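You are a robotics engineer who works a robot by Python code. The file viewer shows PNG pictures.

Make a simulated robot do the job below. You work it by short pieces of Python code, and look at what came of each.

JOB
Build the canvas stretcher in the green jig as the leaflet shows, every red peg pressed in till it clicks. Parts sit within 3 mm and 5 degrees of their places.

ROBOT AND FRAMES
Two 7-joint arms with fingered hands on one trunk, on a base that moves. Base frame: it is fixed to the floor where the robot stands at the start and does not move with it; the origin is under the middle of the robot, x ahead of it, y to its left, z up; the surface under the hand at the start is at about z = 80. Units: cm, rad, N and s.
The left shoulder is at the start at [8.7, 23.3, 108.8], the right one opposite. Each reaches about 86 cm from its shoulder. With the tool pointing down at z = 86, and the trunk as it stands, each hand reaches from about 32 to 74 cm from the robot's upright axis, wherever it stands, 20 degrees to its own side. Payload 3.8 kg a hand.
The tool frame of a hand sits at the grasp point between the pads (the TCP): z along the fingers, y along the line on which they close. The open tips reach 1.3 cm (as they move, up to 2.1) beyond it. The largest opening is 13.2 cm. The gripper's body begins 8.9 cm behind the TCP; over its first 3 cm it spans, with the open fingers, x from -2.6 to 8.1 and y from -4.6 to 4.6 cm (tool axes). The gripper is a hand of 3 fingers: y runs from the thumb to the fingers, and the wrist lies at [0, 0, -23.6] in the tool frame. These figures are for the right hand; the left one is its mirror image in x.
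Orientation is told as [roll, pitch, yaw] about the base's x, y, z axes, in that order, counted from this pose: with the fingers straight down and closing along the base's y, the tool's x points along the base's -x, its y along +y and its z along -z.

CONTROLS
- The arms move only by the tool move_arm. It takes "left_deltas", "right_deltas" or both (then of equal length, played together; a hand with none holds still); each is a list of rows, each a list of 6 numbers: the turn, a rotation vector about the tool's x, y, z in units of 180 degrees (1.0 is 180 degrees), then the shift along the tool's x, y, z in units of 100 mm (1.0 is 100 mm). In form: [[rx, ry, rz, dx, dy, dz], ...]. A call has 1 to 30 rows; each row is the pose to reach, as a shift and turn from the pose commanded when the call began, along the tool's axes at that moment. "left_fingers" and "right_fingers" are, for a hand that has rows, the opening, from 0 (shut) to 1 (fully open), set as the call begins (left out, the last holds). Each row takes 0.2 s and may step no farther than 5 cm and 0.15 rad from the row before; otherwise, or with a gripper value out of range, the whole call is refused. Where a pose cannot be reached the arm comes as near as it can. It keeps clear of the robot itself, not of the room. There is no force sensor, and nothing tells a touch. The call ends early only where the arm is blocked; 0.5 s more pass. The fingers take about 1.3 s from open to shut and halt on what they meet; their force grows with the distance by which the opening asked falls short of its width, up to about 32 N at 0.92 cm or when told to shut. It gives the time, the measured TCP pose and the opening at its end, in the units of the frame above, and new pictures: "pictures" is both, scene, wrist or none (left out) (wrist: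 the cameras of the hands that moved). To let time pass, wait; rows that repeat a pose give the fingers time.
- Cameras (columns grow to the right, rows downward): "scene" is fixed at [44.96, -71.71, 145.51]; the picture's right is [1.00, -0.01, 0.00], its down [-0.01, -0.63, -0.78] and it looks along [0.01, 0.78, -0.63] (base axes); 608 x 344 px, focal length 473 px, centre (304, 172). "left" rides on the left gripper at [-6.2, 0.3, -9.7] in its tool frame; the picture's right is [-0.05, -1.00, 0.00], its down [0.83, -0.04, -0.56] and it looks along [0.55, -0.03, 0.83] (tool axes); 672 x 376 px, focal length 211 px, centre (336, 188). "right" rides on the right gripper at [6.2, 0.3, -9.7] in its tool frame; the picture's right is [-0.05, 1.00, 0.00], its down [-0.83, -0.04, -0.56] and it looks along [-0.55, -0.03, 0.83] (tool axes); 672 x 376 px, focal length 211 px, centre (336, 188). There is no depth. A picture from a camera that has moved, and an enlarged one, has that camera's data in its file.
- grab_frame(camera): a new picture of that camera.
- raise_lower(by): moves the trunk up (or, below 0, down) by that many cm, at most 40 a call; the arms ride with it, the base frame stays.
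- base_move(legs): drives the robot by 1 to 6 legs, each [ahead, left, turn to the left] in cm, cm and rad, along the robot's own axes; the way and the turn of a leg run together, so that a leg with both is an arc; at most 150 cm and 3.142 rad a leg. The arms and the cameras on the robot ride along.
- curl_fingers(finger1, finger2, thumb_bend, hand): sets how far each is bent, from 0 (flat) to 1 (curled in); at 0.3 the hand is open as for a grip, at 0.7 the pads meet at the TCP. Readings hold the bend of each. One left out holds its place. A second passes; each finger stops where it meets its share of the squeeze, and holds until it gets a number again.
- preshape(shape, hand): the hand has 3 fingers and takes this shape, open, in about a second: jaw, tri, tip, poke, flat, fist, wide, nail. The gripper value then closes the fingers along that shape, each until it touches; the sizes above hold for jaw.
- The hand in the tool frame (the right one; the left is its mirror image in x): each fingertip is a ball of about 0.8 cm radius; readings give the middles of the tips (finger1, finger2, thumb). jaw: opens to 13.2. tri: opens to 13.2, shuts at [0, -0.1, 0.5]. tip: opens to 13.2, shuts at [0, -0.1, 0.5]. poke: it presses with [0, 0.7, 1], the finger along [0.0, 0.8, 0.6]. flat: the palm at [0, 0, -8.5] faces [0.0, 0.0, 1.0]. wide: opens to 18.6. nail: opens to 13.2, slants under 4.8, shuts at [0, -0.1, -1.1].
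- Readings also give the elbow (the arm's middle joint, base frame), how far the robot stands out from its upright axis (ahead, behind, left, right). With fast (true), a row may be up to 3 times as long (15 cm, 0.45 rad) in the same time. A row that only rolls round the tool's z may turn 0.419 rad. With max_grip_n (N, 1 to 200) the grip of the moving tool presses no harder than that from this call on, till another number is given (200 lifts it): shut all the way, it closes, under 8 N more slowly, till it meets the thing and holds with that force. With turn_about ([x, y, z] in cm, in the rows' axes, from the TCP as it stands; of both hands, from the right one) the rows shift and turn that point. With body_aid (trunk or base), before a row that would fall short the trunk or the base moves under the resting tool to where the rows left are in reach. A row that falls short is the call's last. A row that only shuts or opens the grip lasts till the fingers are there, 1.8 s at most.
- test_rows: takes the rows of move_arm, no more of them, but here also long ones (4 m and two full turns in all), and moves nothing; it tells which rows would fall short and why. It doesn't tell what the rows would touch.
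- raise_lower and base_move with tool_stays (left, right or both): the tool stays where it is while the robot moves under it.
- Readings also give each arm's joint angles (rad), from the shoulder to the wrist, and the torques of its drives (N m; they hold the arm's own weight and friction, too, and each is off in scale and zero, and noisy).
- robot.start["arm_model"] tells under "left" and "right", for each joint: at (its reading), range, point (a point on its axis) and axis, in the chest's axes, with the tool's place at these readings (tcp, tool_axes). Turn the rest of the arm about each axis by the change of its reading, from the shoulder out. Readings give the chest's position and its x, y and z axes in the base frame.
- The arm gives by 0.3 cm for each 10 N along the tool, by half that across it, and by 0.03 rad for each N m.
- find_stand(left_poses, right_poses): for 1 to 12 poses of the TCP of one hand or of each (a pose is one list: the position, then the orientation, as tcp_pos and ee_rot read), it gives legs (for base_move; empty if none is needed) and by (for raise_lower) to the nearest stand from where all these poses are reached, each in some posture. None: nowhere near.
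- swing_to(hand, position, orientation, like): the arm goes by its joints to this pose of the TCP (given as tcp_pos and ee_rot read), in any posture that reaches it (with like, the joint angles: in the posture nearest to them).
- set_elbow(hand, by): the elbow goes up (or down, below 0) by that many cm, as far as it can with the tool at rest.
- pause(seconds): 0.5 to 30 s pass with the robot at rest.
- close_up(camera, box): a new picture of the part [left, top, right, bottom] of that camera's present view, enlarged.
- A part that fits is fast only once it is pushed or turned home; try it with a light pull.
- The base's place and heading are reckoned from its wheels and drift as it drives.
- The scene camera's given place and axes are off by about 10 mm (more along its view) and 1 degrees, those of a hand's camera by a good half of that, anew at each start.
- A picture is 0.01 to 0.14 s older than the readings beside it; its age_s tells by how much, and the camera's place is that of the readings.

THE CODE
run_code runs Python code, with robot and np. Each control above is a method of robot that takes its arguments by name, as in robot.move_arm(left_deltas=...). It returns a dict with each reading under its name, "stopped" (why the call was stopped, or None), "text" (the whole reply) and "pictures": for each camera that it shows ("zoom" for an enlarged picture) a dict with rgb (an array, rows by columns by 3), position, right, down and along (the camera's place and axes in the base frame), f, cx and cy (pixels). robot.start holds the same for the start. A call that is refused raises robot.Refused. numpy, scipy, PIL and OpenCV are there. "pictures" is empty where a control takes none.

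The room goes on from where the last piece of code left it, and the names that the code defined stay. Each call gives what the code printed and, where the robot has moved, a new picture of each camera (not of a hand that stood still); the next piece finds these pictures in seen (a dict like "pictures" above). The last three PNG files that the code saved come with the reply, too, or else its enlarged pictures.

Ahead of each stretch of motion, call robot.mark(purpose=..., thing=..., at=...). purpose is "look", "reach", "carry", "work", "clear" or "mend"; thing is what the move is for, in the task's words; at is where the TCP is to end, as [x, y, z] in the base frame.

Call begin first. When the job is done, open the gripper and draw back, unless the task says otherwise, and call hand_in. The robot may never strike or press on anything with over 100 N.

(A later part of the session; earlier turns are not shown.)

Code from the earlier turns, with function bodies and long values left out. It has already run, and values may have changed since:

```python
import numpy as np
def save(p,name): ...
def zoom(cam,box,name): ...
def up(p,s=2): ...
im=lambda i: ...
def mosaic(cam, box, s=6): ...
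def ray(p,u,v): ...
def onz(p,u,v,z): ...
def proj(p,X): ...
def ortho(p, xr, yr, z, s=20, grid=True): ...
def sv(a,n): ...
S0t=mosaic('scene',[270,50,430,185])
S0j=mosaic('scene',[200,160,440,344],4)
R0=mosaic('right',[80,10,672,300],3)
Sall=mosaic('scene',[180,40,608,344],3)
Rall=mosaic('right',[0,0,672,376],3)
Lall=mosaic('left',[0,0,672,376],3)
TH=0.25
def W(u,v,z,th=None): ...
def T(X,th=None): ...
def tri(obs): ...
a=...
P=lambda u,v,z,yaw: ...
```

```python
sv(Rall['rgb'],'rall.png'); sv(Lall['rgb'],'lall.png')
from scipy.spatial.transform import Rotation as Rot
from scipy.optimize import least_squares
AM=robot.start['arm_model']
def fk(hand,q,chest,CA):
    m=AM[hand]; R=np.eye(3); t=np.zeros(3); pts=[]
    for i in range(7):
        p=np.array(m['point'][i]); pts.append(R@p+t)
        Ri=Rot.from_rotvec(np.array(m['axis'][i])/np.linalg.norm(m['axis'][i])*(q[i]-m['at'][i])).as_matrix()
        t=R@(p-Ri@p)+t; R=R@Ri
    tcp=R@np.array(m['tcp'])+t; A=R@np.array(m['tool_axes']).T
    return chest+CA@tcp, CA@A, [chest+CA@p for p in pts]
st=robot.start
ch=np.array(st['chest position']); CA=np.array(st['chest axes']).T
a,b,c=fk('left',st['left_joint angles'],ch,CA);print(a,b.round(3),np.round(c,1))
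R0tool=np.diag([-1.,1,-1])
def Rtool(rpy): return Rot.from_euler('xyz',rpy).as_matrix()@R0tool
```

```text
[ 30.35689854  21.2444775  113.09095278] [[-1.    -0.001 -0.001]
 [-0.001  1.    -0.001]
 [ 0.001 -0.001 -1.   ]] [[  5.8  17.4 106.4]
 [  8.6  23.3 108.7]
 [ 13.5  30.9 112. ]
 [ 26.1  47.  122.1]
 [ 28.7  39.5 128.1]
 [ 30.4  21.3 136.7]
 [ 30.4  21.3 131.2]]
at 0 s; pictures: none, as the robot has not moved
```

View /workdir/runs/start0/lall.png

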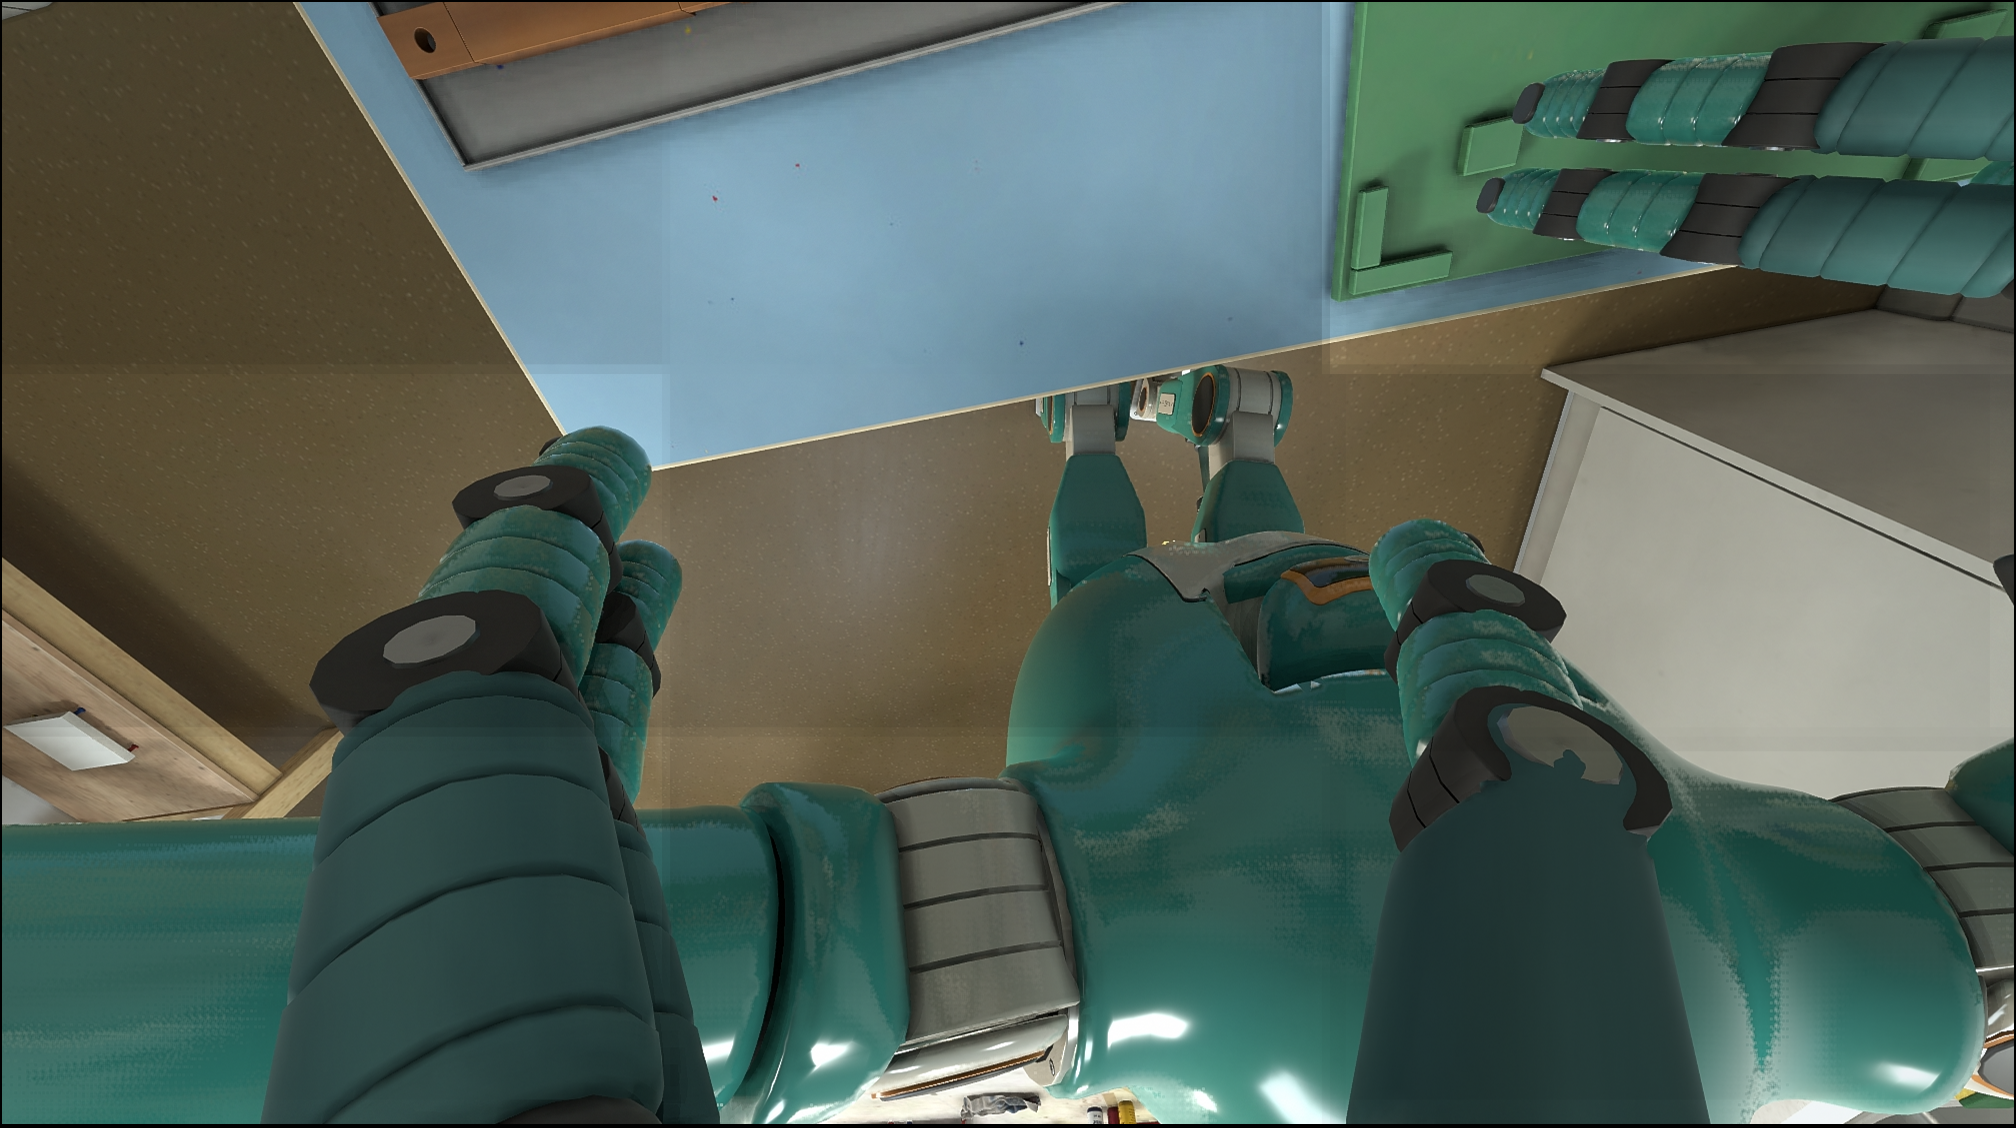

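View /workdir/runs/start0/rall.png

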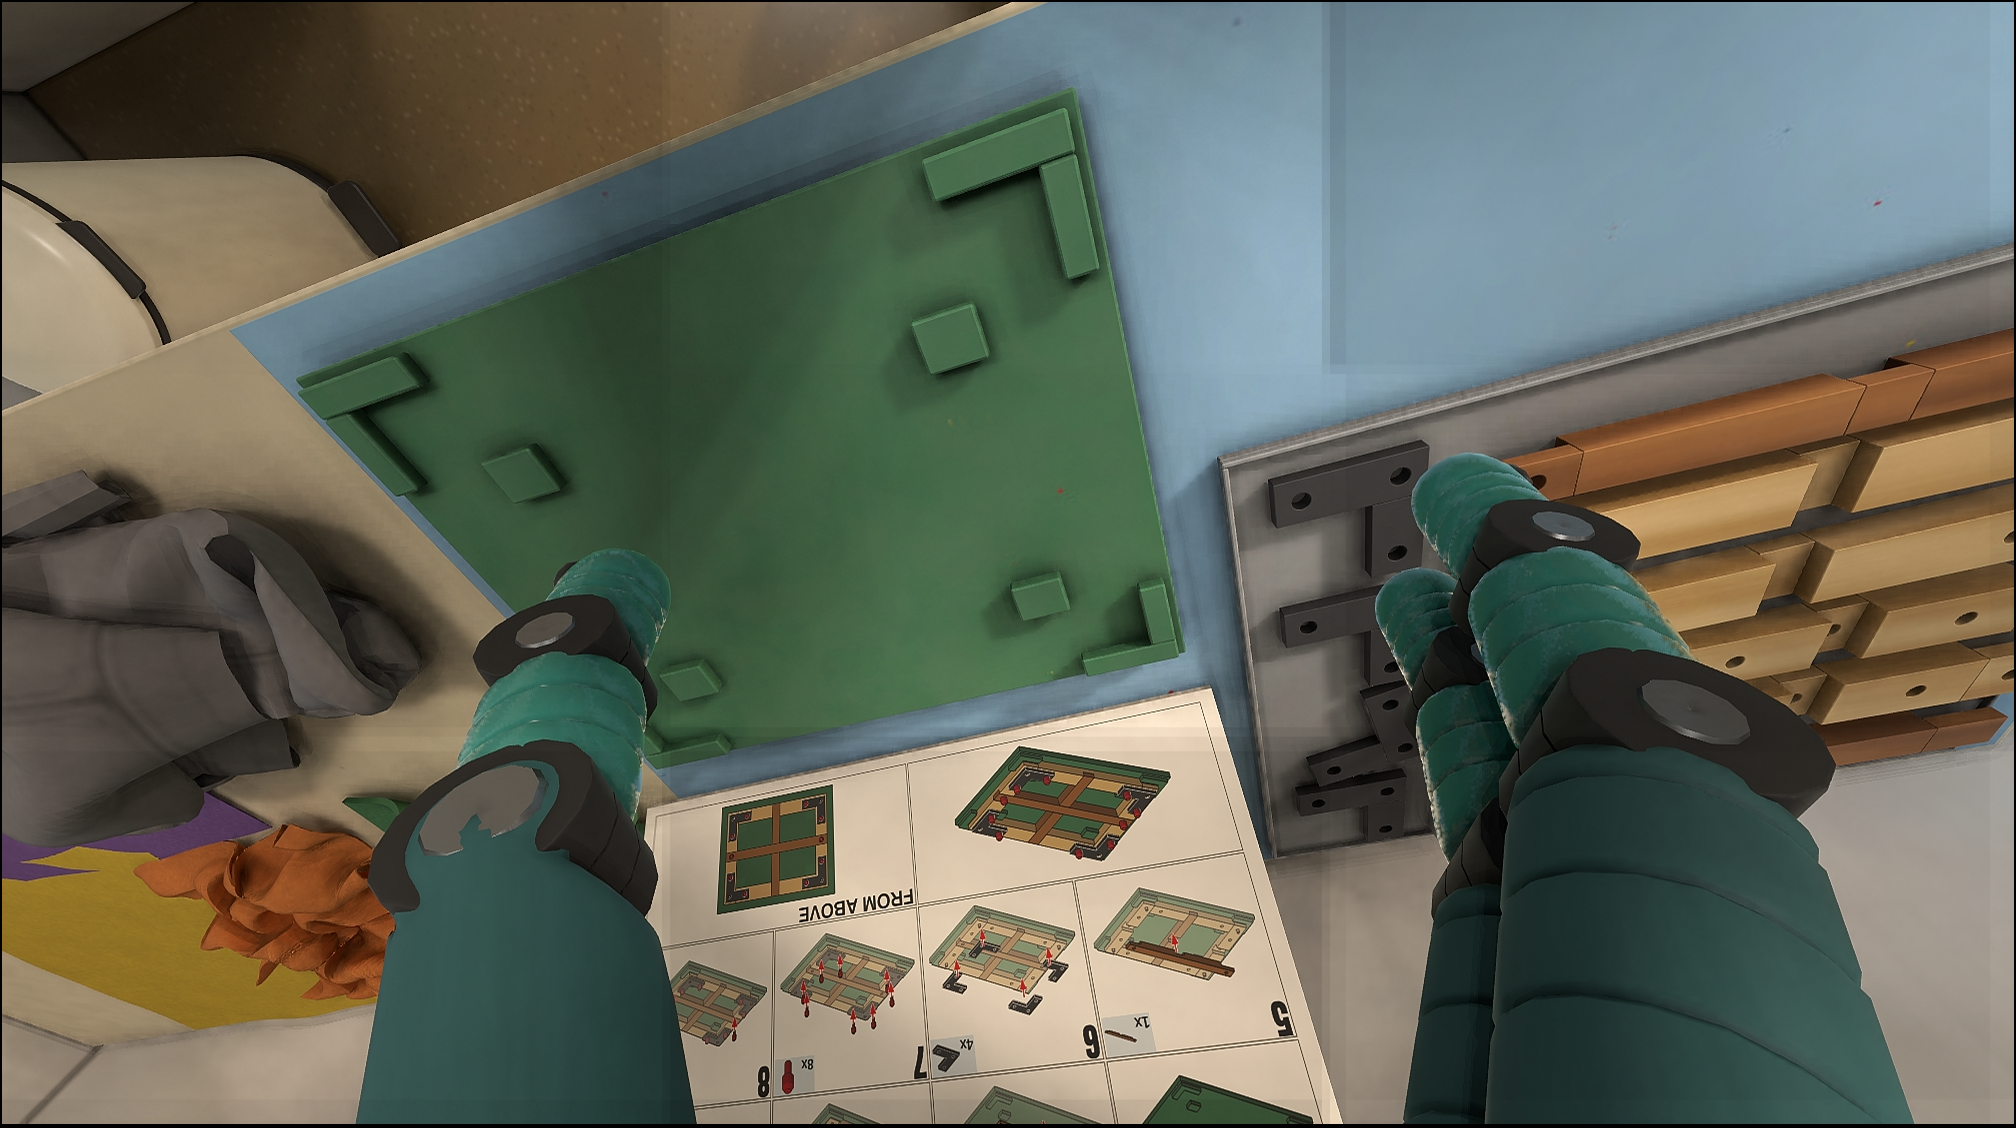

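```python
for n,p,a in [('cupb corner',Lall,(1545,372)),('cupb back',Lall,(1880,310)),('cupb front',Lall,(1515,570)),('cupb back R',Rall,(28,92)),('cupb R',Rall,(195,0)),('bin pedal',Rall,(365,215)),('bin',Rall,(250,157))]:
    X=onz(p,*a,0);print(n,X.round(1),T(X).round(1))
for n,p,a in [('table corner',Lall,(590,478)),('table edge',Lall,(1740,265)),('table edge',Rall,(0,415)),('table edge',Rall,(1000,4)),('wall',Rall,(1275,860))]:
    X=onz(p,*a,80.2);print(n,X.round(1),T(X).round(1))
rng=np.array(AM['left']['range'])
def stand_chest(x,y,h):
    Rz=Rot.from_euler('z',h).as_matrix()
    return Rz@ch+[x,y,0],Rz@CA
def ik(hand,pos,R,chest,CA_,q0,w=0.01):
    rg=np.array(AM[hand]['range'])
    def f(q):
        a,b,c=fk(hand,q,chest,CA_)
        return np.r_[a-pos,30*Rot.from_matrix(b@R.T).as_rotvec(),w*(q-q0)]
    s=least_squares(f,np.clip(q0,rg[:,0]+.06,rg[:,1]-.06),bounds=(rg[:,0]+.05,rg[:,1]-.05),max_nfev=60)
    return s.x,np.linalg.norm(s.fun[:6]),fk(hand,s.x,chest,CA_)[2]
pts={'far peg':(77.3,13,85),'plate4':(76,3,82),'brace':(76.3,29,82.5),'jigFR':(51.5,-37,85),'jigNR':(33.5,-37,85),'jigNL':(33.5,-11,85),'longbrace':(49,25,82.5)}
for (x,y,h) in [(0,7.5,-1.047),(8,5,-0.5),(10,5,-0.3),(12,5,-0.3),(8,3,-0.6),(12,0,-0.3),(14,0,0),(16,-5,0.25)]:
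    c,A=stand_chest(x,y,h); sh=c+A@np.array(AM['left']['point'][1])
    print((x,y,h),'base uv',T([x,y,0]).round(1),'shoulder',T(sh).round(1),{k:round(np.linalg.norm(W(*v)+[0,0,23.6]-sh),1) for k,v in pts.items()})
```

```text
cupb corner [  4.6 -84.8   0. ] [-16.5 -83.3   0. ]
cupb back [  19.  -140.6   -0. ] [ -16.4 -140.9   -0. ]
cupb front [ -41.2 -102.2    0. ] [-65.2 -88.8   0. ]
cupb back R [  18.  -138.2   -0. ] [ -16.7 -138.3   -0. ]
cupb R [   9.9 -107.3    0. ] [ -17.  -106.4    0. ]
bin pedal [  35.2 -100.2   -0. ] [   9.3 -105.8   -0. ]
bin [  27.  -112.5    0. ] [  -1.6 -115.7    0. ]
table corner [14.2 51.4 80.2] [26.5 46.3 80.2]
table edge [ 32.6 -24.   80.2] [ 25.6 -31.3  80.2]
table edge [ 39.6 -51.9  80.2] [ 25.6 -60.1  80.2]
table edge [26.8 -1.  80.2] [25.7 -7.6 80.2]
wall [82.1 18.7 80.2] [84.2 -2.2 80.2]
(0, 7.5, -1.047) base uv [1.9 7.3 0. ] shoulder [ 26.6   5.3 108.7] {'far peg': np.float64(51.3), 'plate4': np.float64(49.6), 'brace': np.float64(55.1), 'jigFR': np.float64(49.1), 'jigNR': np.float64(42.9), 'jigNL': np.float64(17.7), 'longbrace': np.float64(29.9)}
(8, 5, -0.5) base uv [9.  2.9 0. ] shoulder [ 31.1  14.1 108.7] {'far peg': np.float64(46.2), 'plate4': np.float64(46.3), 'brace': np.float64(47.7), 'jigFR': np.float64(55.0), 'jigNR': np.float64(51.1), 'jigNL': np.float64(25.2), 'longbrace': np.float64(21.1)}
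(10, 5, -0.3) base uv [10.9  2.4  0. ] shoulder [ 30.4  17.7 108.7] {'far peg': np.float64(47.2), 'plate4': np.float64(48.0), 'brace': np.float64(47.3), 'jigFR': np.float64(58.7), 'jigNR': np.float64(54.8), 'jigNL': np.float64(28.9), 'longbrace': np.float64(20.1)}
(12, 5, -0.3) base uv [12.9  1.9  0. ] shoulder [ 32.3  17.2 108.7] {'far peg': np.float64(45.2), 'plate4': np.float64(46.0), 'brace': np.float64(45.6), 'jigFR': np.float64(57.5), 'jigNR': np.float64(54.3), 'jigNL': np.float64(28.3), 'longbrace': np.float64(18.6)}
(8, 3, -0.6) base uv [8.5 0.9 0. ] shoulder [ 31.6   9.9 108.7] {'far peg': np.float64(45.8), 'plate4': np.float64(45.0), 'brace': np.float64(48.7), 'jigFR': np.float64(50.9), 'jigNR': np.float64(46.9), 'jigNL': np.float64(20.9), 'longbrace': np.float64(23.2)}
(12, 0, -0.3) base uv [11.6 -3.   0. ] shoulder [ 31.1  12.4 108.7] {'far peg': np.float64(46.2), 'plate4': np.float64(46.0), 'brace': np.float64(48.2), 'jigFR': np.float64(53.5), 'jigNR': np.float64(49.5), 'jigNL': np.float64(23.5), 'longbrace': np.float64(22.1)}
(14, 0, 0) base uv [13.6 -3.5  0. ] shoulder [ 27.6  17.  108.7] {'far peg': np.float64(49.8), 'plate4': np.float64(50.5), 'brace': np.float64(50.2), 'jigFR': np.float64(59.0), 'jigNR': np.float64(54.3), 'jigNL': np.float64(28.6), 'longbrace': np.float64(23.0)}
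(16, -5, 0.25) base uv [14.3 -8.8  0. ] shoulder [ 22.8  14.5 108.7] {'far peg': np.float64(54.5), 'plate4': np.float64(54.5), 'brace': np.float64(55.5), 'jigFR': np.float64(58.9), 'jigNR': np.float64(52.6), 'jigNL': np.float64(27.6), 'longbrace': np.float64(28.3)}
at 0 s; pictures: none, as the robot has not moved
```

```python
from scipy.spatial.transform import Slerp
last=dict(robot.start)
def meas(hand,r=None):
    r=last if r is None else r
    return np.array(r[hand+'_tcp_pos'],float),Rtool(r[hand+'_ee_rot'])
CMD={h:meas(h) for h in('left','right')}
def Ry(yaw,pitch=0,roll=0): return Rtool([roll,pitch,yaw])
def dense(p0,R0_,wps,blend=3.0):
    Ps=[np.array(p0,float)]+[np.array(w[0],float) for w in wps]; Rs=[R0_]+[w[1] for w in wps]
    sl=Slerp(np.arange(len(Rs)),Rot.from_matrix(np.array(Rs)))
    L=[max(np.linalg.norm(Ps[i+1]-Ps[i]),1e-6) for i in range(len(Ps)-1)]
    s=np.linspace(0,len(L),len(L)*200+1)
    P=np.stack([np.interp(s,np.arange(len(Ps)),np.array(Ps)[:,k]) for k in range(3)],1)
    for i in range(1,len(Ps)-1):
        b=blend[i-1] if hasattr(blend,'__len__') else blend
        b=min(b,L[i-1]*.5,L[i]*.5)
        if b<=0: continue
        a0,a1=i-b/L[i-1],i+b/L[i]
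        A=Ps[i]+(Ps[i-1]-Ps[i])*b/L[i-1];B=Ps[i]+(Ps[i+1]-Ps[i])*b/L[i]
        m=(s>=a0)&(s<=a1); t=np.interp(s[m],[a0,i,a1],[0,.5,1])[:,None]
        P[m]=(1-t)**2*A+2*t*(1-t)*Ps[i]+t**2*B
    return P,sl(s)
def plan(hand,wps,v=4.2,w=0.135,acc=1.2,blend=3.0,n=None,v0=0.5,v1=0.4):
    p0,R0_=CMD[hand]
    P,R=dense(p0,R0_,wps,blend)
    dl=np.linalg.norm(np.diff(P,axis=0),axis=1); da=(R[:-1].inv()*R[1:]).magnitude()
    ds=np.maximum(dl,da*v/w)+1e-9; S=np.r_[0,np.cumsum(ds)]
    Sm=(S[1:]+S[:-1])/2
    vel=np.minimum(v,np.minimum(np.sqrt(v0**2+2*acc*Sm),np.sqrt(v1**2+2*acc*(S[-1]-Sm))))
    t=np.r_[0,np.cumsum(ds/vel)]
    N=max(int(np.ceil(t[-1])),1) if n is None else n
    k=np.interp(np.arange(1,N+1)*t[-1]/N,t,np.arange(len(t)))
    sl=Slerp(np.arange(len(t)),R)
    return [(np.array([np.interp(x,np.arange(len(t)),P[:,j]) for j in range(3)]),sl(min(x,len(t)-1)).as_matrix()) for x in k]
def rows(hand,poses):
    p0,R0_=CMD[hand]
    return [[float(x) for x in np.r_[Rot.from_matrix(R0_.T@R).as_rotvec()/np.pi,R0_.T@(p-p0)/10]] for p,R in poses]
def show(r,hand='left'):
    p,R=meas(hand,r)
    print(hand,'t',r['time'],'stopped',r['stopped'],'uvz',T(p).round(2),'cmd',T(CMD[hand][0]).round(2),'rpy',r[hand+'_ee_rot'],'rot err',Rot.from_matrix(R@CMD[hand][1].T).as_rotvec().round(4),'open',r[hand+'_opening'],'elbow',T(r[hand+'_elbow']).round(1),'q',r[hand+'_joint angles'])
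LOG=[]
def run(left=None,right=None,lf=None,rf=None,**kw):
    global last
    a=dict(kw)
    if left: a['left_deltas']=rows('left',left)
    if right: a['right_deltas']=rows('right',right)
    if lf is not None: a['left_fingers']=float(lf)
    if rf is not None: a['right_fingers']=float(rf)
    r=robot.move_arm(**a); last=r
    for h,ps in(('left',left),('right',right)):
        if ps:
            CMD[h]=ps[-1]
            if r['stopped']: print(r['text']); CMD[h]=meas(h,r)
            show(r,h); LOG.append((h,CMD[h],{k:v for k,v in r.items() if k!='pictures'}))
    return r
YA=TH+np.pi/2
Lp=plan('left',[(W(39,33,96),Ry(YA))])
Rp=plan('right',[(np.array([36.,-27,99]),Ry(0.75,-0.7))])
print(len(Lp),len(Rp))
n=max(len(Lp),len(Rp))
Lp=plan('left',[(W(39,33,96),Ry(YA))],n=n);Rp=plan('right',[(np.array([36.,-27,99]),Ry(0.75,-0.7))],n=n)
print(Rp[-1][1])
print(robot.test_rows(left_deltas=rows('left',Lp),right_deltas=rows('right',Rp))['text'])
```

```text
17 11
[[-5.59626515e-01 -6.81638760e-01  4.71366911e-01]
 [-5.21346080e-01  7.31688869e-01  4.39123746e-01]
 [-6.44217687e-01 -8.32667268e-17 -7.64842187e-01]]
right hand would fall short: row 10, 11, 12, 13, 14, 15, 16, 17 (row 10: joint 4 at its end (1 is at the shoulder); short by 1.7 cm and 0.07 rad; another posture of the arm reaches the last pose; with body_aid the robot looks for a place from which the rows are in reach)
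left fingertips at the last pose, as now bent (base frame): [[22.2, 40.9, 95.6], [22.8, 38.6, 95.6], [36.9, 43.4, 95.7]]
right fingertips at the last pose, as now bent (base frame): [[30.5, -22.1, 97.9], [31.8, -20.8, 99.5], [41.3, -32.4, 98.7]]
at 0 s; pictures: scene
```

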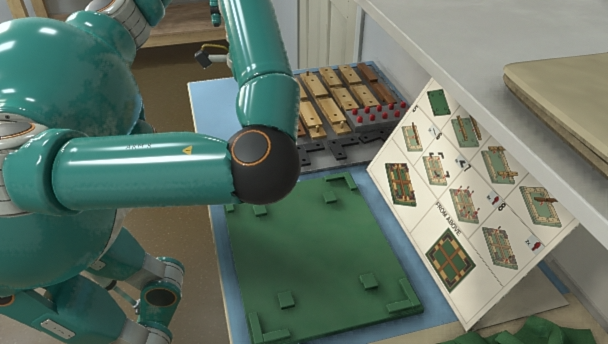

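```python
for pos,yaw,pit in [([41,-36,98],0.9,-0.7),([40,-34,97],0.8,-0.65),([38,-36,97],0.8,-0.65)]:
    Rp=plan('right',[(np.array(pos,float),Ry(yaw,pit))],n=17)
    print(pos,robot.test_rows(left_deltas=rows('left',Lp),right_deltas=rows('right',Rp))['text'])
```

```text
[41, -36, 98] every row is in reach
left fingertips at the last pose, as now bent (base frame): [[22.2, 40.9, 95.6], [22.8, 38.6, 95.6], [36.9, 43.4, 95.7]]
right fingertips at the last pose, as now bent (base frame): [[34.8, -31.9, 96.9], [36.0, -30.5, 98.4], [47.0, -40.5, 97.7]]
[40, -34, 97] every row is in reach
left fingertips at the last pose, as now bent (base frame): [[22.2, 40.9, 95.6], [22.8, 38.6, 95.6], [36.9, 43.4, 95.7]]
right fingertips at the last pose, as now bent (base frame): [[34.2, -29.4, 95.9], [35.5, -28.0, 97.4], [45.5, -39.1, 96.7]]
[38, -36, 97] every row is in reach
left fingertips at the last pose, as now bent (base frame): [[22.2, 40.9, 95.6], [22.8, 38.6, 95.6], [36.9, 43.4, 95.7]]
right fingertips at the last pose, as now bent (base frame): [[32.2, -31.4, 95.9], [33.5, -30.0, 97.4], [43.5, -41.1, 96.7]]
at 0 s; pictures: scene
```

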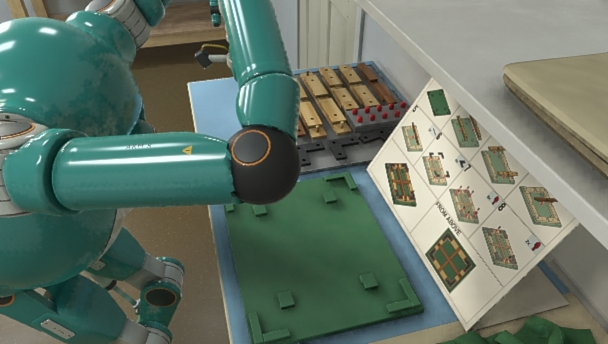

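```python
Rp=plan('right',[(np.array([40.,-34,97]),Ry(0.8,-0.65))],n=17)
robot.mark(purpose='reach',thing='first long bar',at=[float(x) for x in Lp[-1][0]])
r=run(left=Lp,right=Rp)
print(r['text'])
VIEWS={}
def snap(name,cam='left',s=3,box=None):
    Wd,H=(608,344) if cam=='scene' else (672,376)
    p=mosaic(cam,box or [0,0,Wd,H],s)
    p['cam']=cam
    if cam!='scene': p['tcp'],p['R']=meas(cam); p['tips']=np.array(last[cam+'_fingertips'])
    VIEWS[name]=p; return p
for nm,p,c in(('R0',Rall,'right'),('L0',Lall,'left')):
    p['cam']=c;p['tcp'],p['R']=meas(c,robot.start);p['tips']=np.array(robot.start[c+'_fingertips']);VIEWS[nm]=p
save(snap('L1'),'a.png'); save(snap('R1','right',2),'b.png'); save(snap('S1','scene',6,[230,50,430,190]),'c.png')
```

```text
left t 4.1 stopped None uvz [39.   32.83 96.09] cmd [39. 33. 96.] rpy [0.009, 0.002, 1.821] rot err [-0.0042  0.0082  0.0002] open 13.2 elbow [ 15.7  51.6 118.1] q [1.941, 2.293, -1.272, 2.323, -1.145, 1.587, 0.75]
right t 4.1 stopped None uvz [ 30.31 -42.94  96.99] cmd [ 30.34 -42.84  97.  ] rpy [-0.004, -0.652, 0.806] rot err [-0.0008 -0.0037  0.0036] open 13.22 elbow [ -2.4 -55.2  94.4] q [0.41, 1.166, 0.777, 2.248, 1.73, -1.726, -1.702]
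time: 4.1
left_tcp_pos: [29.66, 41.46, 96.09]
left_ee_rot: [0.009, 0.002, 1.821]
left_opening: 13.2
left_shape: jaw
left_bend: [0.3, 0.3, 0.3]
left_fingertips: [[-1.23, 7.35, 0.42], [1.28, 7.41, 0.47], [-0.06, -7.51, 0.38]]
left_joint angles: [1.941, 2.293, -1.272, 2.323, -1.145, 1.587, 0.75]
left_joint torques: [2.36, 1.69, 6.18, -3.02, -0.03, -0.01, -0.05]
left_elbow: [2.39, 53.9, 118.14]
right_tcp_pos: [39.99, -34.11, 96.99]
right_ee_rot: [-0.004, -0.652, 0.806]
right_opening: 13.22
right_shape: jaw
right_bend: [0.3, 0.3, 0.3]
right_fingertips: [[1.26, 7.42, 0.43], [-1.15, 7.44, 0.42], [0.07, -7.52, 0.37]]
right_joint angles: [0.41, 1.166, 0.777, 2.248, 1.73, -1.726, -1.702]
right_joint torques: [4.89, 11.53, 2.24, 1.11, 0.09, 0.52, 0.12]
right_elbow: [11.35, -54.12, 94.43]
left joints allow a turn about the tool's z of: [3.84, -2.269]
right joints allow a turn about the tool's z of: [4.712, -1.222]
trunk travel left (down, up): [-37.5, 10.7]
robot x, y, heading: [-0.05, 0.08, 0.0]
stands out: [47.1, 28.0, 61.2, 61.5]
chest position: [3.98, 0.0, 107.25]
chest axes: [[0.8927, 0.0, -0.4507], [0.0, 1.0, 0.0], [0.4507, 0.0, 0.8927]]
at 4 s; pictures: scene, right, left, b.png, c.png
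```

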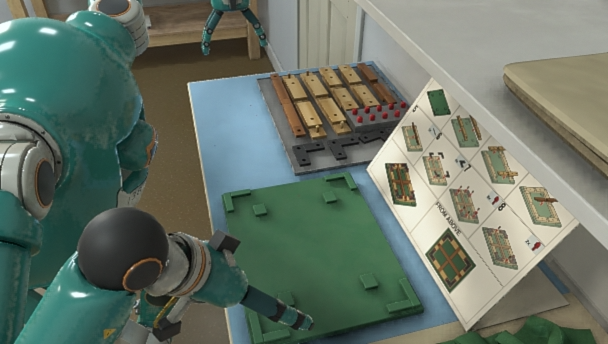

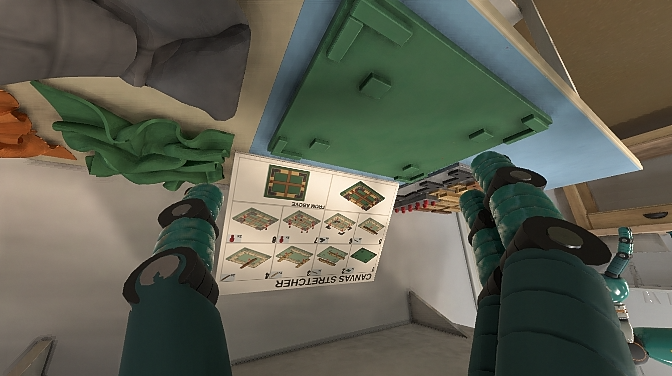

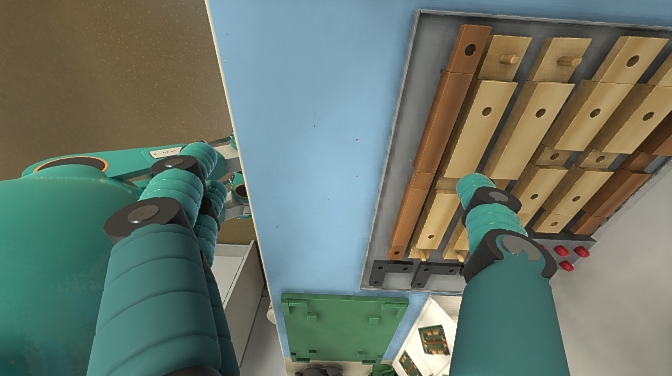

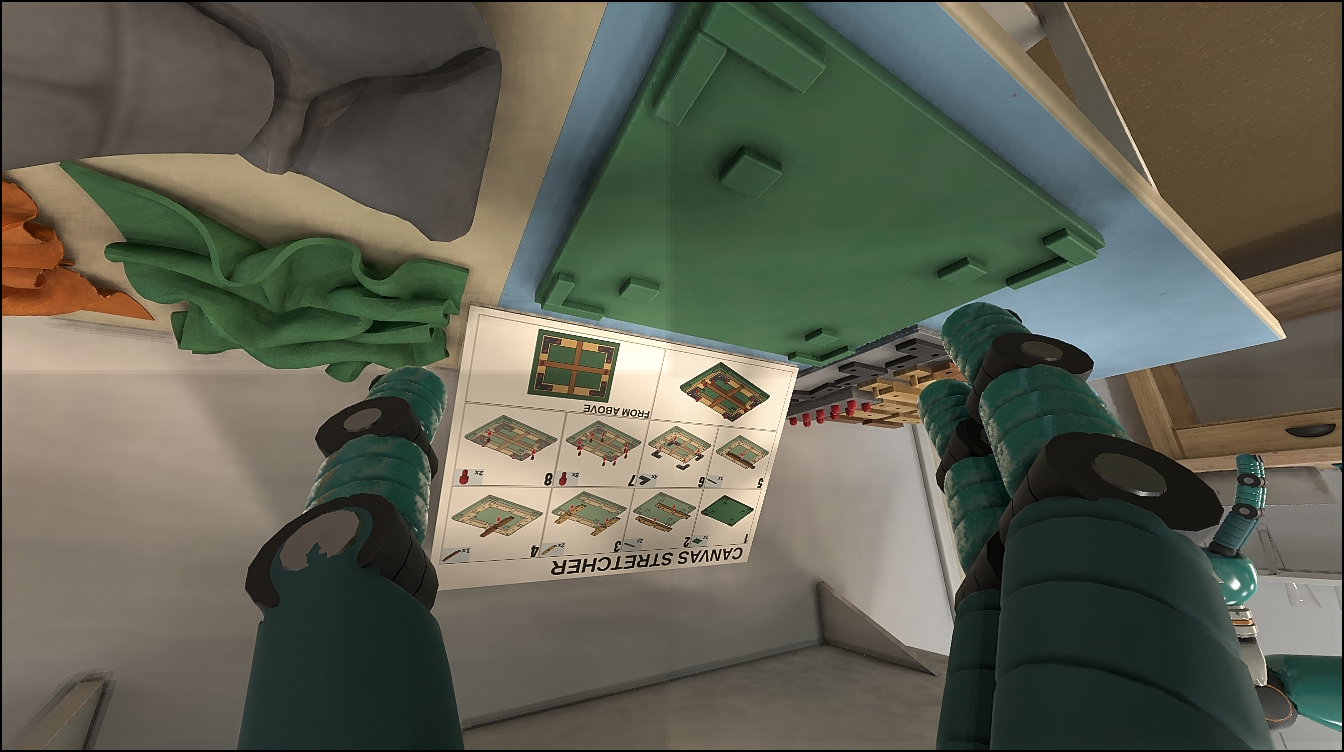

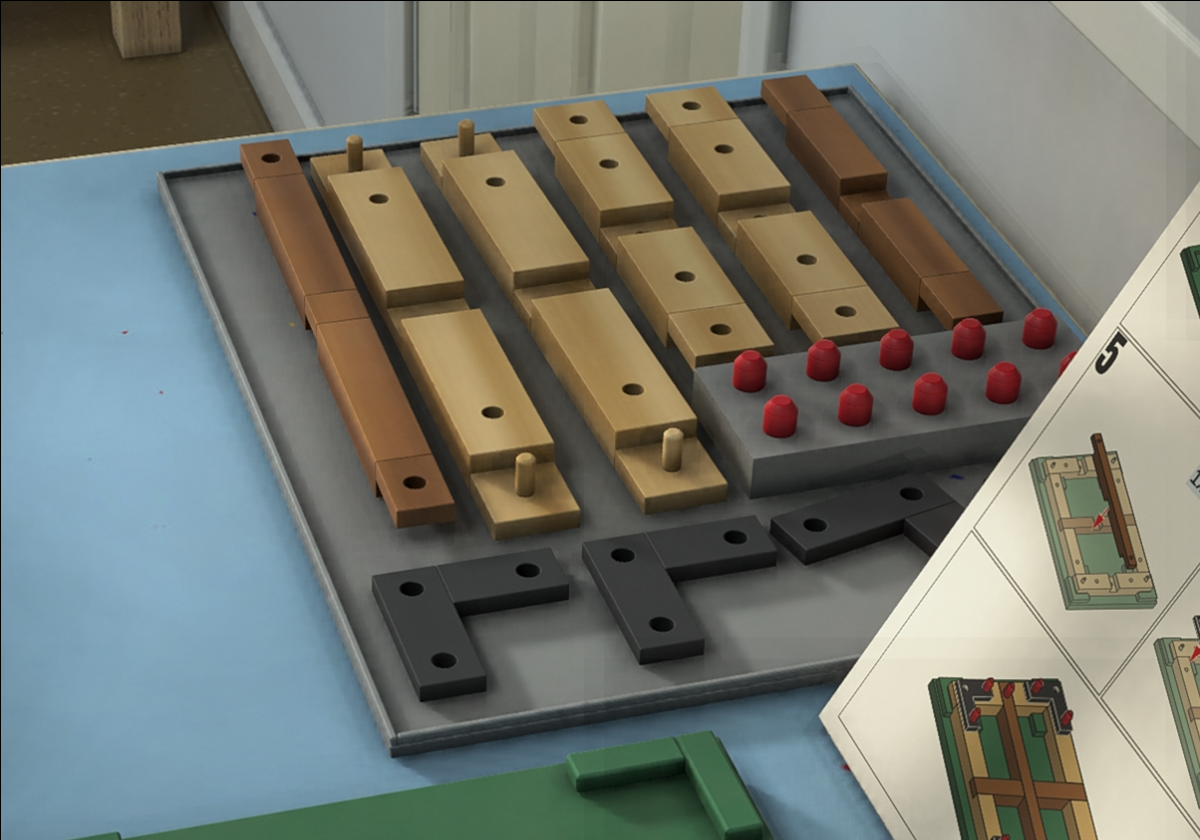

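```python
def onu(p,a,b,u):
    o,d=ray(p,a,b); n=W(1,0,0); return o+d*(u-o@n)/(d@n)
R1=VIEWS['R1']
for a in [(822,642),(470,728),(820,582),(105,680),(150,320),(330,350)]:
    print(a,T(onu(R1,*a,84.5)).round(1))
zs_=onu(R1,822,642,84.5)[2]
for a in [(935,672),(948,655),(945,750)]: print(T(onz(R1,*a,zs_)).round(1))
for a in [(1820,742),(1065,0)]: print('edge',T(onz(VIEWS['S1'],(a[0]/3-230)*6,(a[1]/3-50)*6,zs_)).round(1))
lf=mosaic('right',[210,145,410,300],6); sv(lf['rgb'][::-1,::-1].copy(),'a.png')
save(VIEWS['L1'],'l1.png')
```

```text
(822, 642) [ 84.5  18.  122.2]
(470, 728) [ 84.5 -40.1 122.8]
(820, 582) [ 84.5  19.4 112.5]
(105, 680) [ 84.5 -70.9 112.9]
(150, 320) [ 84.5 -77.   78.6]
(330, 350) [ 84.5 -61.2  79.3]
[ 64.4  18.5 122.2]
[ 67.7  27.9 122.2]
[ 51.7  -1.8 122.2]
edge [ 50.5 -65.4 122.2]
edge [ 50.9 -16.4 122.2]
at 4 s; pictures: a.png
```

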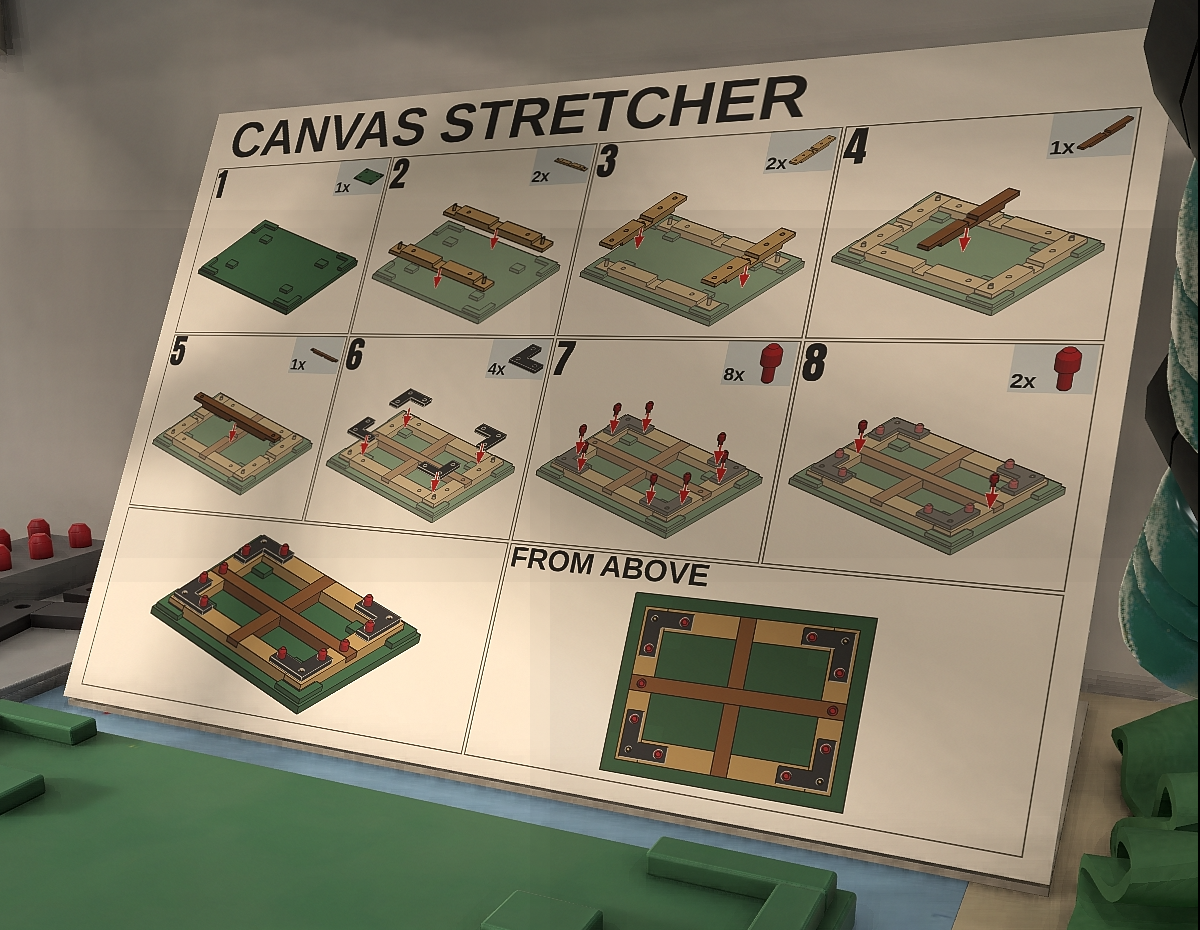

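View /workdir/runs/start0/l1.png

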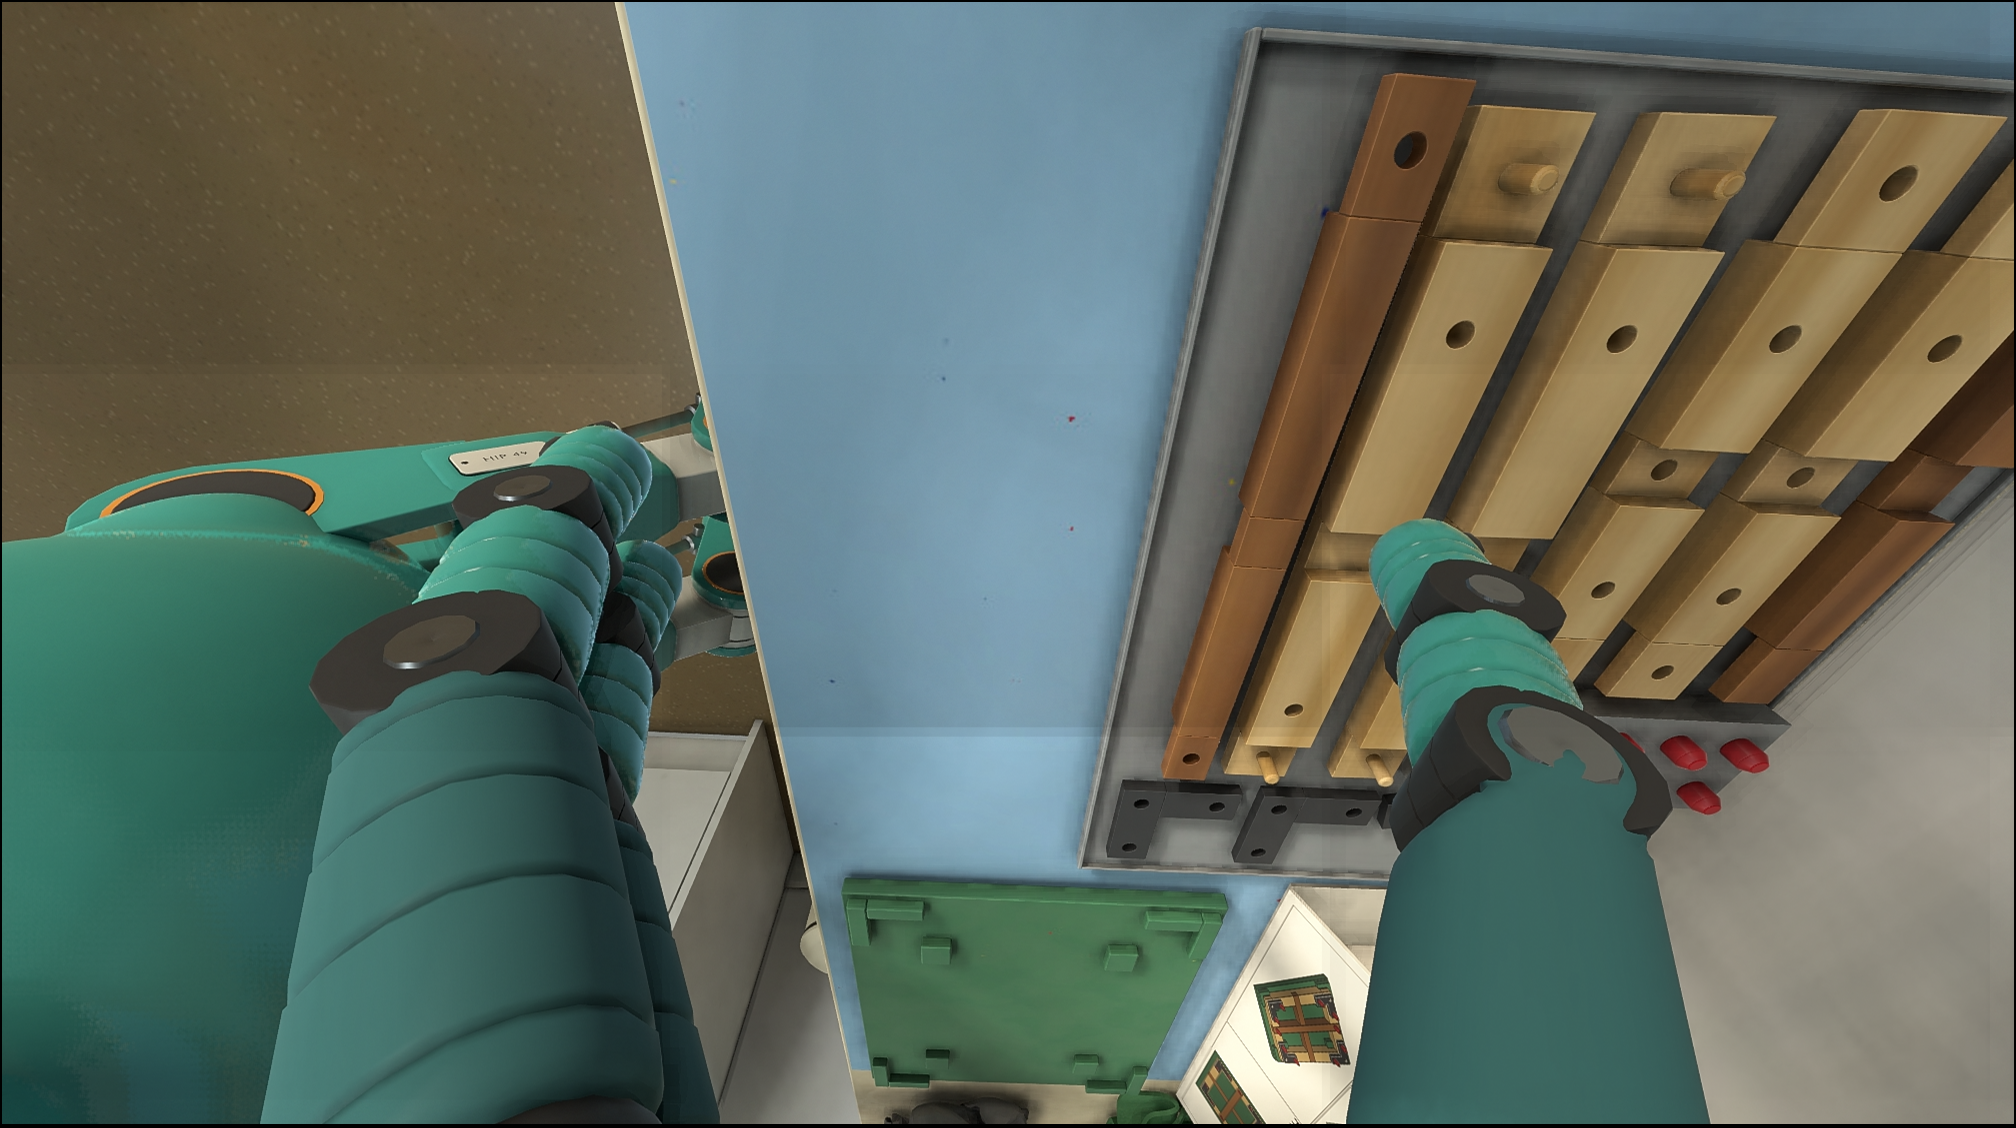

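```python
def ik_el(pos,R,chest,CA_,q0,ez):
    rg=rng
    def f(q):
        a,b,c=fk('left',q,chest,CA_)
        return np.r_[a-pos,30*Rot.from_matrix(b@R.T).as_rotvec(),0.05*(c[3][2]-ez)]
    s=least_squares(f,np.clip(q0,rg[:,0]+.06,rg[:,1]-.06),bounds=(rg[:,0]+.02,rg[:,1]-.02),max_nfev=80)
    return s.x,np.linalg.norm(s.fun[:6]),fk('left',s.x,chest,CA_)[2]
keyp={'hover':(39,33,96,90),'longbrace':(49,28,82.5,90),'LB1':(54,28,82.5,90),'brace':(76.3,32,82.5,90),'far peg':(77.3,13,85,90),'plate4':(76,3,82,90),'plate1':(48,3,82,90),'jigFL':(51.5,-12,86,90),'jigNL':(38,-11,86,90),'jigNL2':(33.5,-16,86,90),'jigNLhigh':(33.5,-16,92,90),'jigNR':(33.5,-37,85,90),'jigFR':(51.5,-37,85,90)}
for (x,y,h) in [(2.8,0.5,-0.5),(5.4,-2.1,-0.35),(8,-4,-0.2)]:
    c,A=stand_chest(x,y,h); q=np.array(last['left_joint angles'])
    print((x,y,h),T(c+A@np.array(AM['left']['point'][1])).round(1),'chest',T(c).round(1))
    for k,v in keyp.items():
        q,e,pp=ik_el(W(*v[:3]),Ry(TH+np.radians(v[3])),c,A,q,106)
        print('  ',k,q.round(2),round(e,2),T(pp[3]).round(1),'margin',np.minimum(q-rng[:,0],rng[:,1]-q).min().round(2))
```

```text
(2.8, 0.5, -0.5) [ 25.   11.  108.7] chest [  5.7  -2.9 107.3]
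   hover [ 2.17  2.55 -1.39  2.48 -1.11  1.99  1.19] 15.68 [ 34.3  41.5 114. ] margin 0.02
   longbrace [ 0.97  2.55 -1.58  2.3  -1.1   0.56  0.49] 3.46 [ 36.6  32.4 128.7] margin 0.02
   LB1 [ 1.18  2.55 -1.61  2.19 -1.11  0.75  0.48] 0.92 [ 35.2  34.9 126.9] margin 0.02
   brace [ 2.71  2.14 -2.55  1.12 -1.35  1.36  0.18] 0.07 [ 46.9  34.5 111.7] margin 0.02
   far peg [ 0.68  1.58 -0.08  1.31 -1.61  1.66  0.67] 0.0 [ 52.3  29.2 106. ] margin 0.34
   plate4 [ 1.12  1.52 -0.62  1.37 -1.58  1.56  0.89] 0.0 [ 54.9  24.2 106. ] margin 0.45
   plate1 [ 0.27  1.59  0.19  2.47 -1.59  1.56  1.73] 0.0 [ 49.7  32.9 106. ] margin 0.04
   jigFL [ 1.45  1.36 -0.8   2.12 -1.54  1.69  1.86] 0.0 [ 57.   17.2 106. ] margin 0.32
   jigNL [ 1.61  1.21 -0.93  2.48 -1.5   1.69  2.39] 0.0 [ 57.5  11.4 106. ] margin 0.03
   jigNL2 [ 1.76  0.97 -1.07  2.38 -1.53  1.69  2.55] 0.0 [ 56.4   2.9 106. ] margin 0.13
   jigNLhigh [ 1.76  0.91 -0.83  2.35 -1.37  1.88  2.59] 0.0 [ 56.    1.2 106. ] margin 0.13
   jigNR [ 1.93  0.49 -1.19  1.53 -1.64  1.67  2.2 ] 0.0 [ 48.5 -11.3 106. ] margin 0.34
   jigFR [ 1.88  0.64 -1.12  1.18 -1.69  1.67  1.68] 0.0 [ 51.8  -7.2 106. ] margin 0.34
(5.4, -2.1, -0.35) [ 24.9  11.  108.7] chest [  8.   -5.6 107.3]
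   hover [ 2.19  2.55 -1.43  2.35 -1.16  1.99  0.92] 12.58 [ 29.8  42.6 113.5] margin 0.02
   longbrace [ 1.3   2.55 -1.6   2.34 -1.3   0.82  0.6 ] 1.34 [ 30.6  37.4 125.6] margin 0.02
   LB1 [ 2.03  2.55 -1.93  2.19 -1.51  1.28  0.63] 0.08 [ 29.4  42.5 114.6] margin 0.02
   brace [ 0.33  1.59  0.16  1.1  -1.58  1.58  0.23] 0.0 [ 46.6  35.9 106. ] margin 0.43
   far peg [ 1.07  1.53 -0.45  1.32 -1.62  1.66  0.67] 0.0 [ 52.2  29.1 106. ] margin 0.34
   plate4 [ 1.37  1.42 -0.85  1.37 -1.6   1.56  0.88] 0.0 [ 54.8  24.1 106. ] margin 0.45
   plate1 [ 0.71  1.59 -0.24  2.49 -1.59  1.56  1.72] 0.0 [ 49.4  32.9 106. ] margin 0.02
   jigFL [ 1.59  1.23 -0.93  2.13 -1.55  1.69  1.85] 0.0 [ 56.9  17.2 106. ] margin 0.32
   jigNL [ 1.7   1.07 -1.01  2.48 -1.51  1.69  2.38] 0.0 [ 57.5  11.4 106. ] margin 0.03
   jigNL2 [ 1.82  0.83 -1.11  2.38 -1.53  1.69  2.55] 0.0 [ 56.4   2.9 106. ] margin 0.13
   jigNLhigh [ 1.82  0.77 -0.87  2.35 -1.38  1.88  2.59] 0.0 [ 55.9   1.3 106. ] margin 0.13
   jigNR [ 1.97  0.35 -1.2   1.53 -1.64  1.67  2.2 ] 0.0 [ 48.5 -11.2 106. ] margin 0.34
   jigFR [ 1.93  0.5  -1.14  1.18 -1.69  1.67  1.68] 0.0 [ 51.7  -7.2 106. ] margin 0.34
(8, -4, -0.2) [ 24.6  11.4 108.7] chest [ 10.3  -7.6 107.3]
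   hover [ 2.27  2.55 -1.46  2.32 -1.19  1.99  0.75] 8.95 [ 25.   43.5 112.3] margin 0.02
   longbrace [ 2.11  2.55 -1.95  2.35 -1.56  1.33  0.66] 0.07 [ 24.5  43.4 113.4] margin 0.02
   LB1 [ 2.59  2.53 -2.2   2.18 -1.67  1.59  0.64] 0.0 [ 28.3  43.4 106. ] margin 0.04
   brace [ 0.83  1.58 -0.32  1.11 -1.58  1.58  0.22] 0.0 [ 46.6  35.7 106. ] margin 0.43
   far peg [ 1.35  1.42 -0.72  1.31 -1.63  1.67  0.66] 0.0 [ 52.1  28.9 106. ] margin 0.34
   plate4 [ 1.56  1.29 -1.01  1.35 -1.61  1.56  0.88] 0.0 [ 54.7  24.  106. ] margin 0.44
   plate1 [ 1.12  1.53 -0.64  2.49 -1.6   1.56  1.71] 0.0 [ 49.3  32.9 106. ] margin 0.02
   jigFL [ 1.69  1.09 -1.02  2.11 -1.56  1.69  1.84] 0.0 [ 56.6  17.3 106. ] margin 0.31
   jigNL [ 1.78  0.93 -1.08  2.46 -1.52  1.69  2.37] 0.0 [ 57.1  11.7 106. ] margin 0.05
   jigNL2 [ 1.87  0.69 -1.15  2.37 -1.54  1.69  2.53] 0.0 [ 56.    3.3 106. ] margin 0.15
   jigNLhigh [ 1.87  0.63 -0.91  2.33 -1.39  1.88  2.57] 0.0 [ 55.6   1.7 106. ] margin 0.12
   jigNR [ 2.01  0.2  -1.21  1.51 -1.65  1.67  2.18] 0.0 [ 48. -11. 106.] margin 0.34
   jigFR [ 1.97  0.34 -1.15  1.14 -1.7   1.67  1.66] 0.0 [ 51.1  -7.2 106. ] margin 0.33
at 4 s; pictures: none, as the robot has not moved
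```

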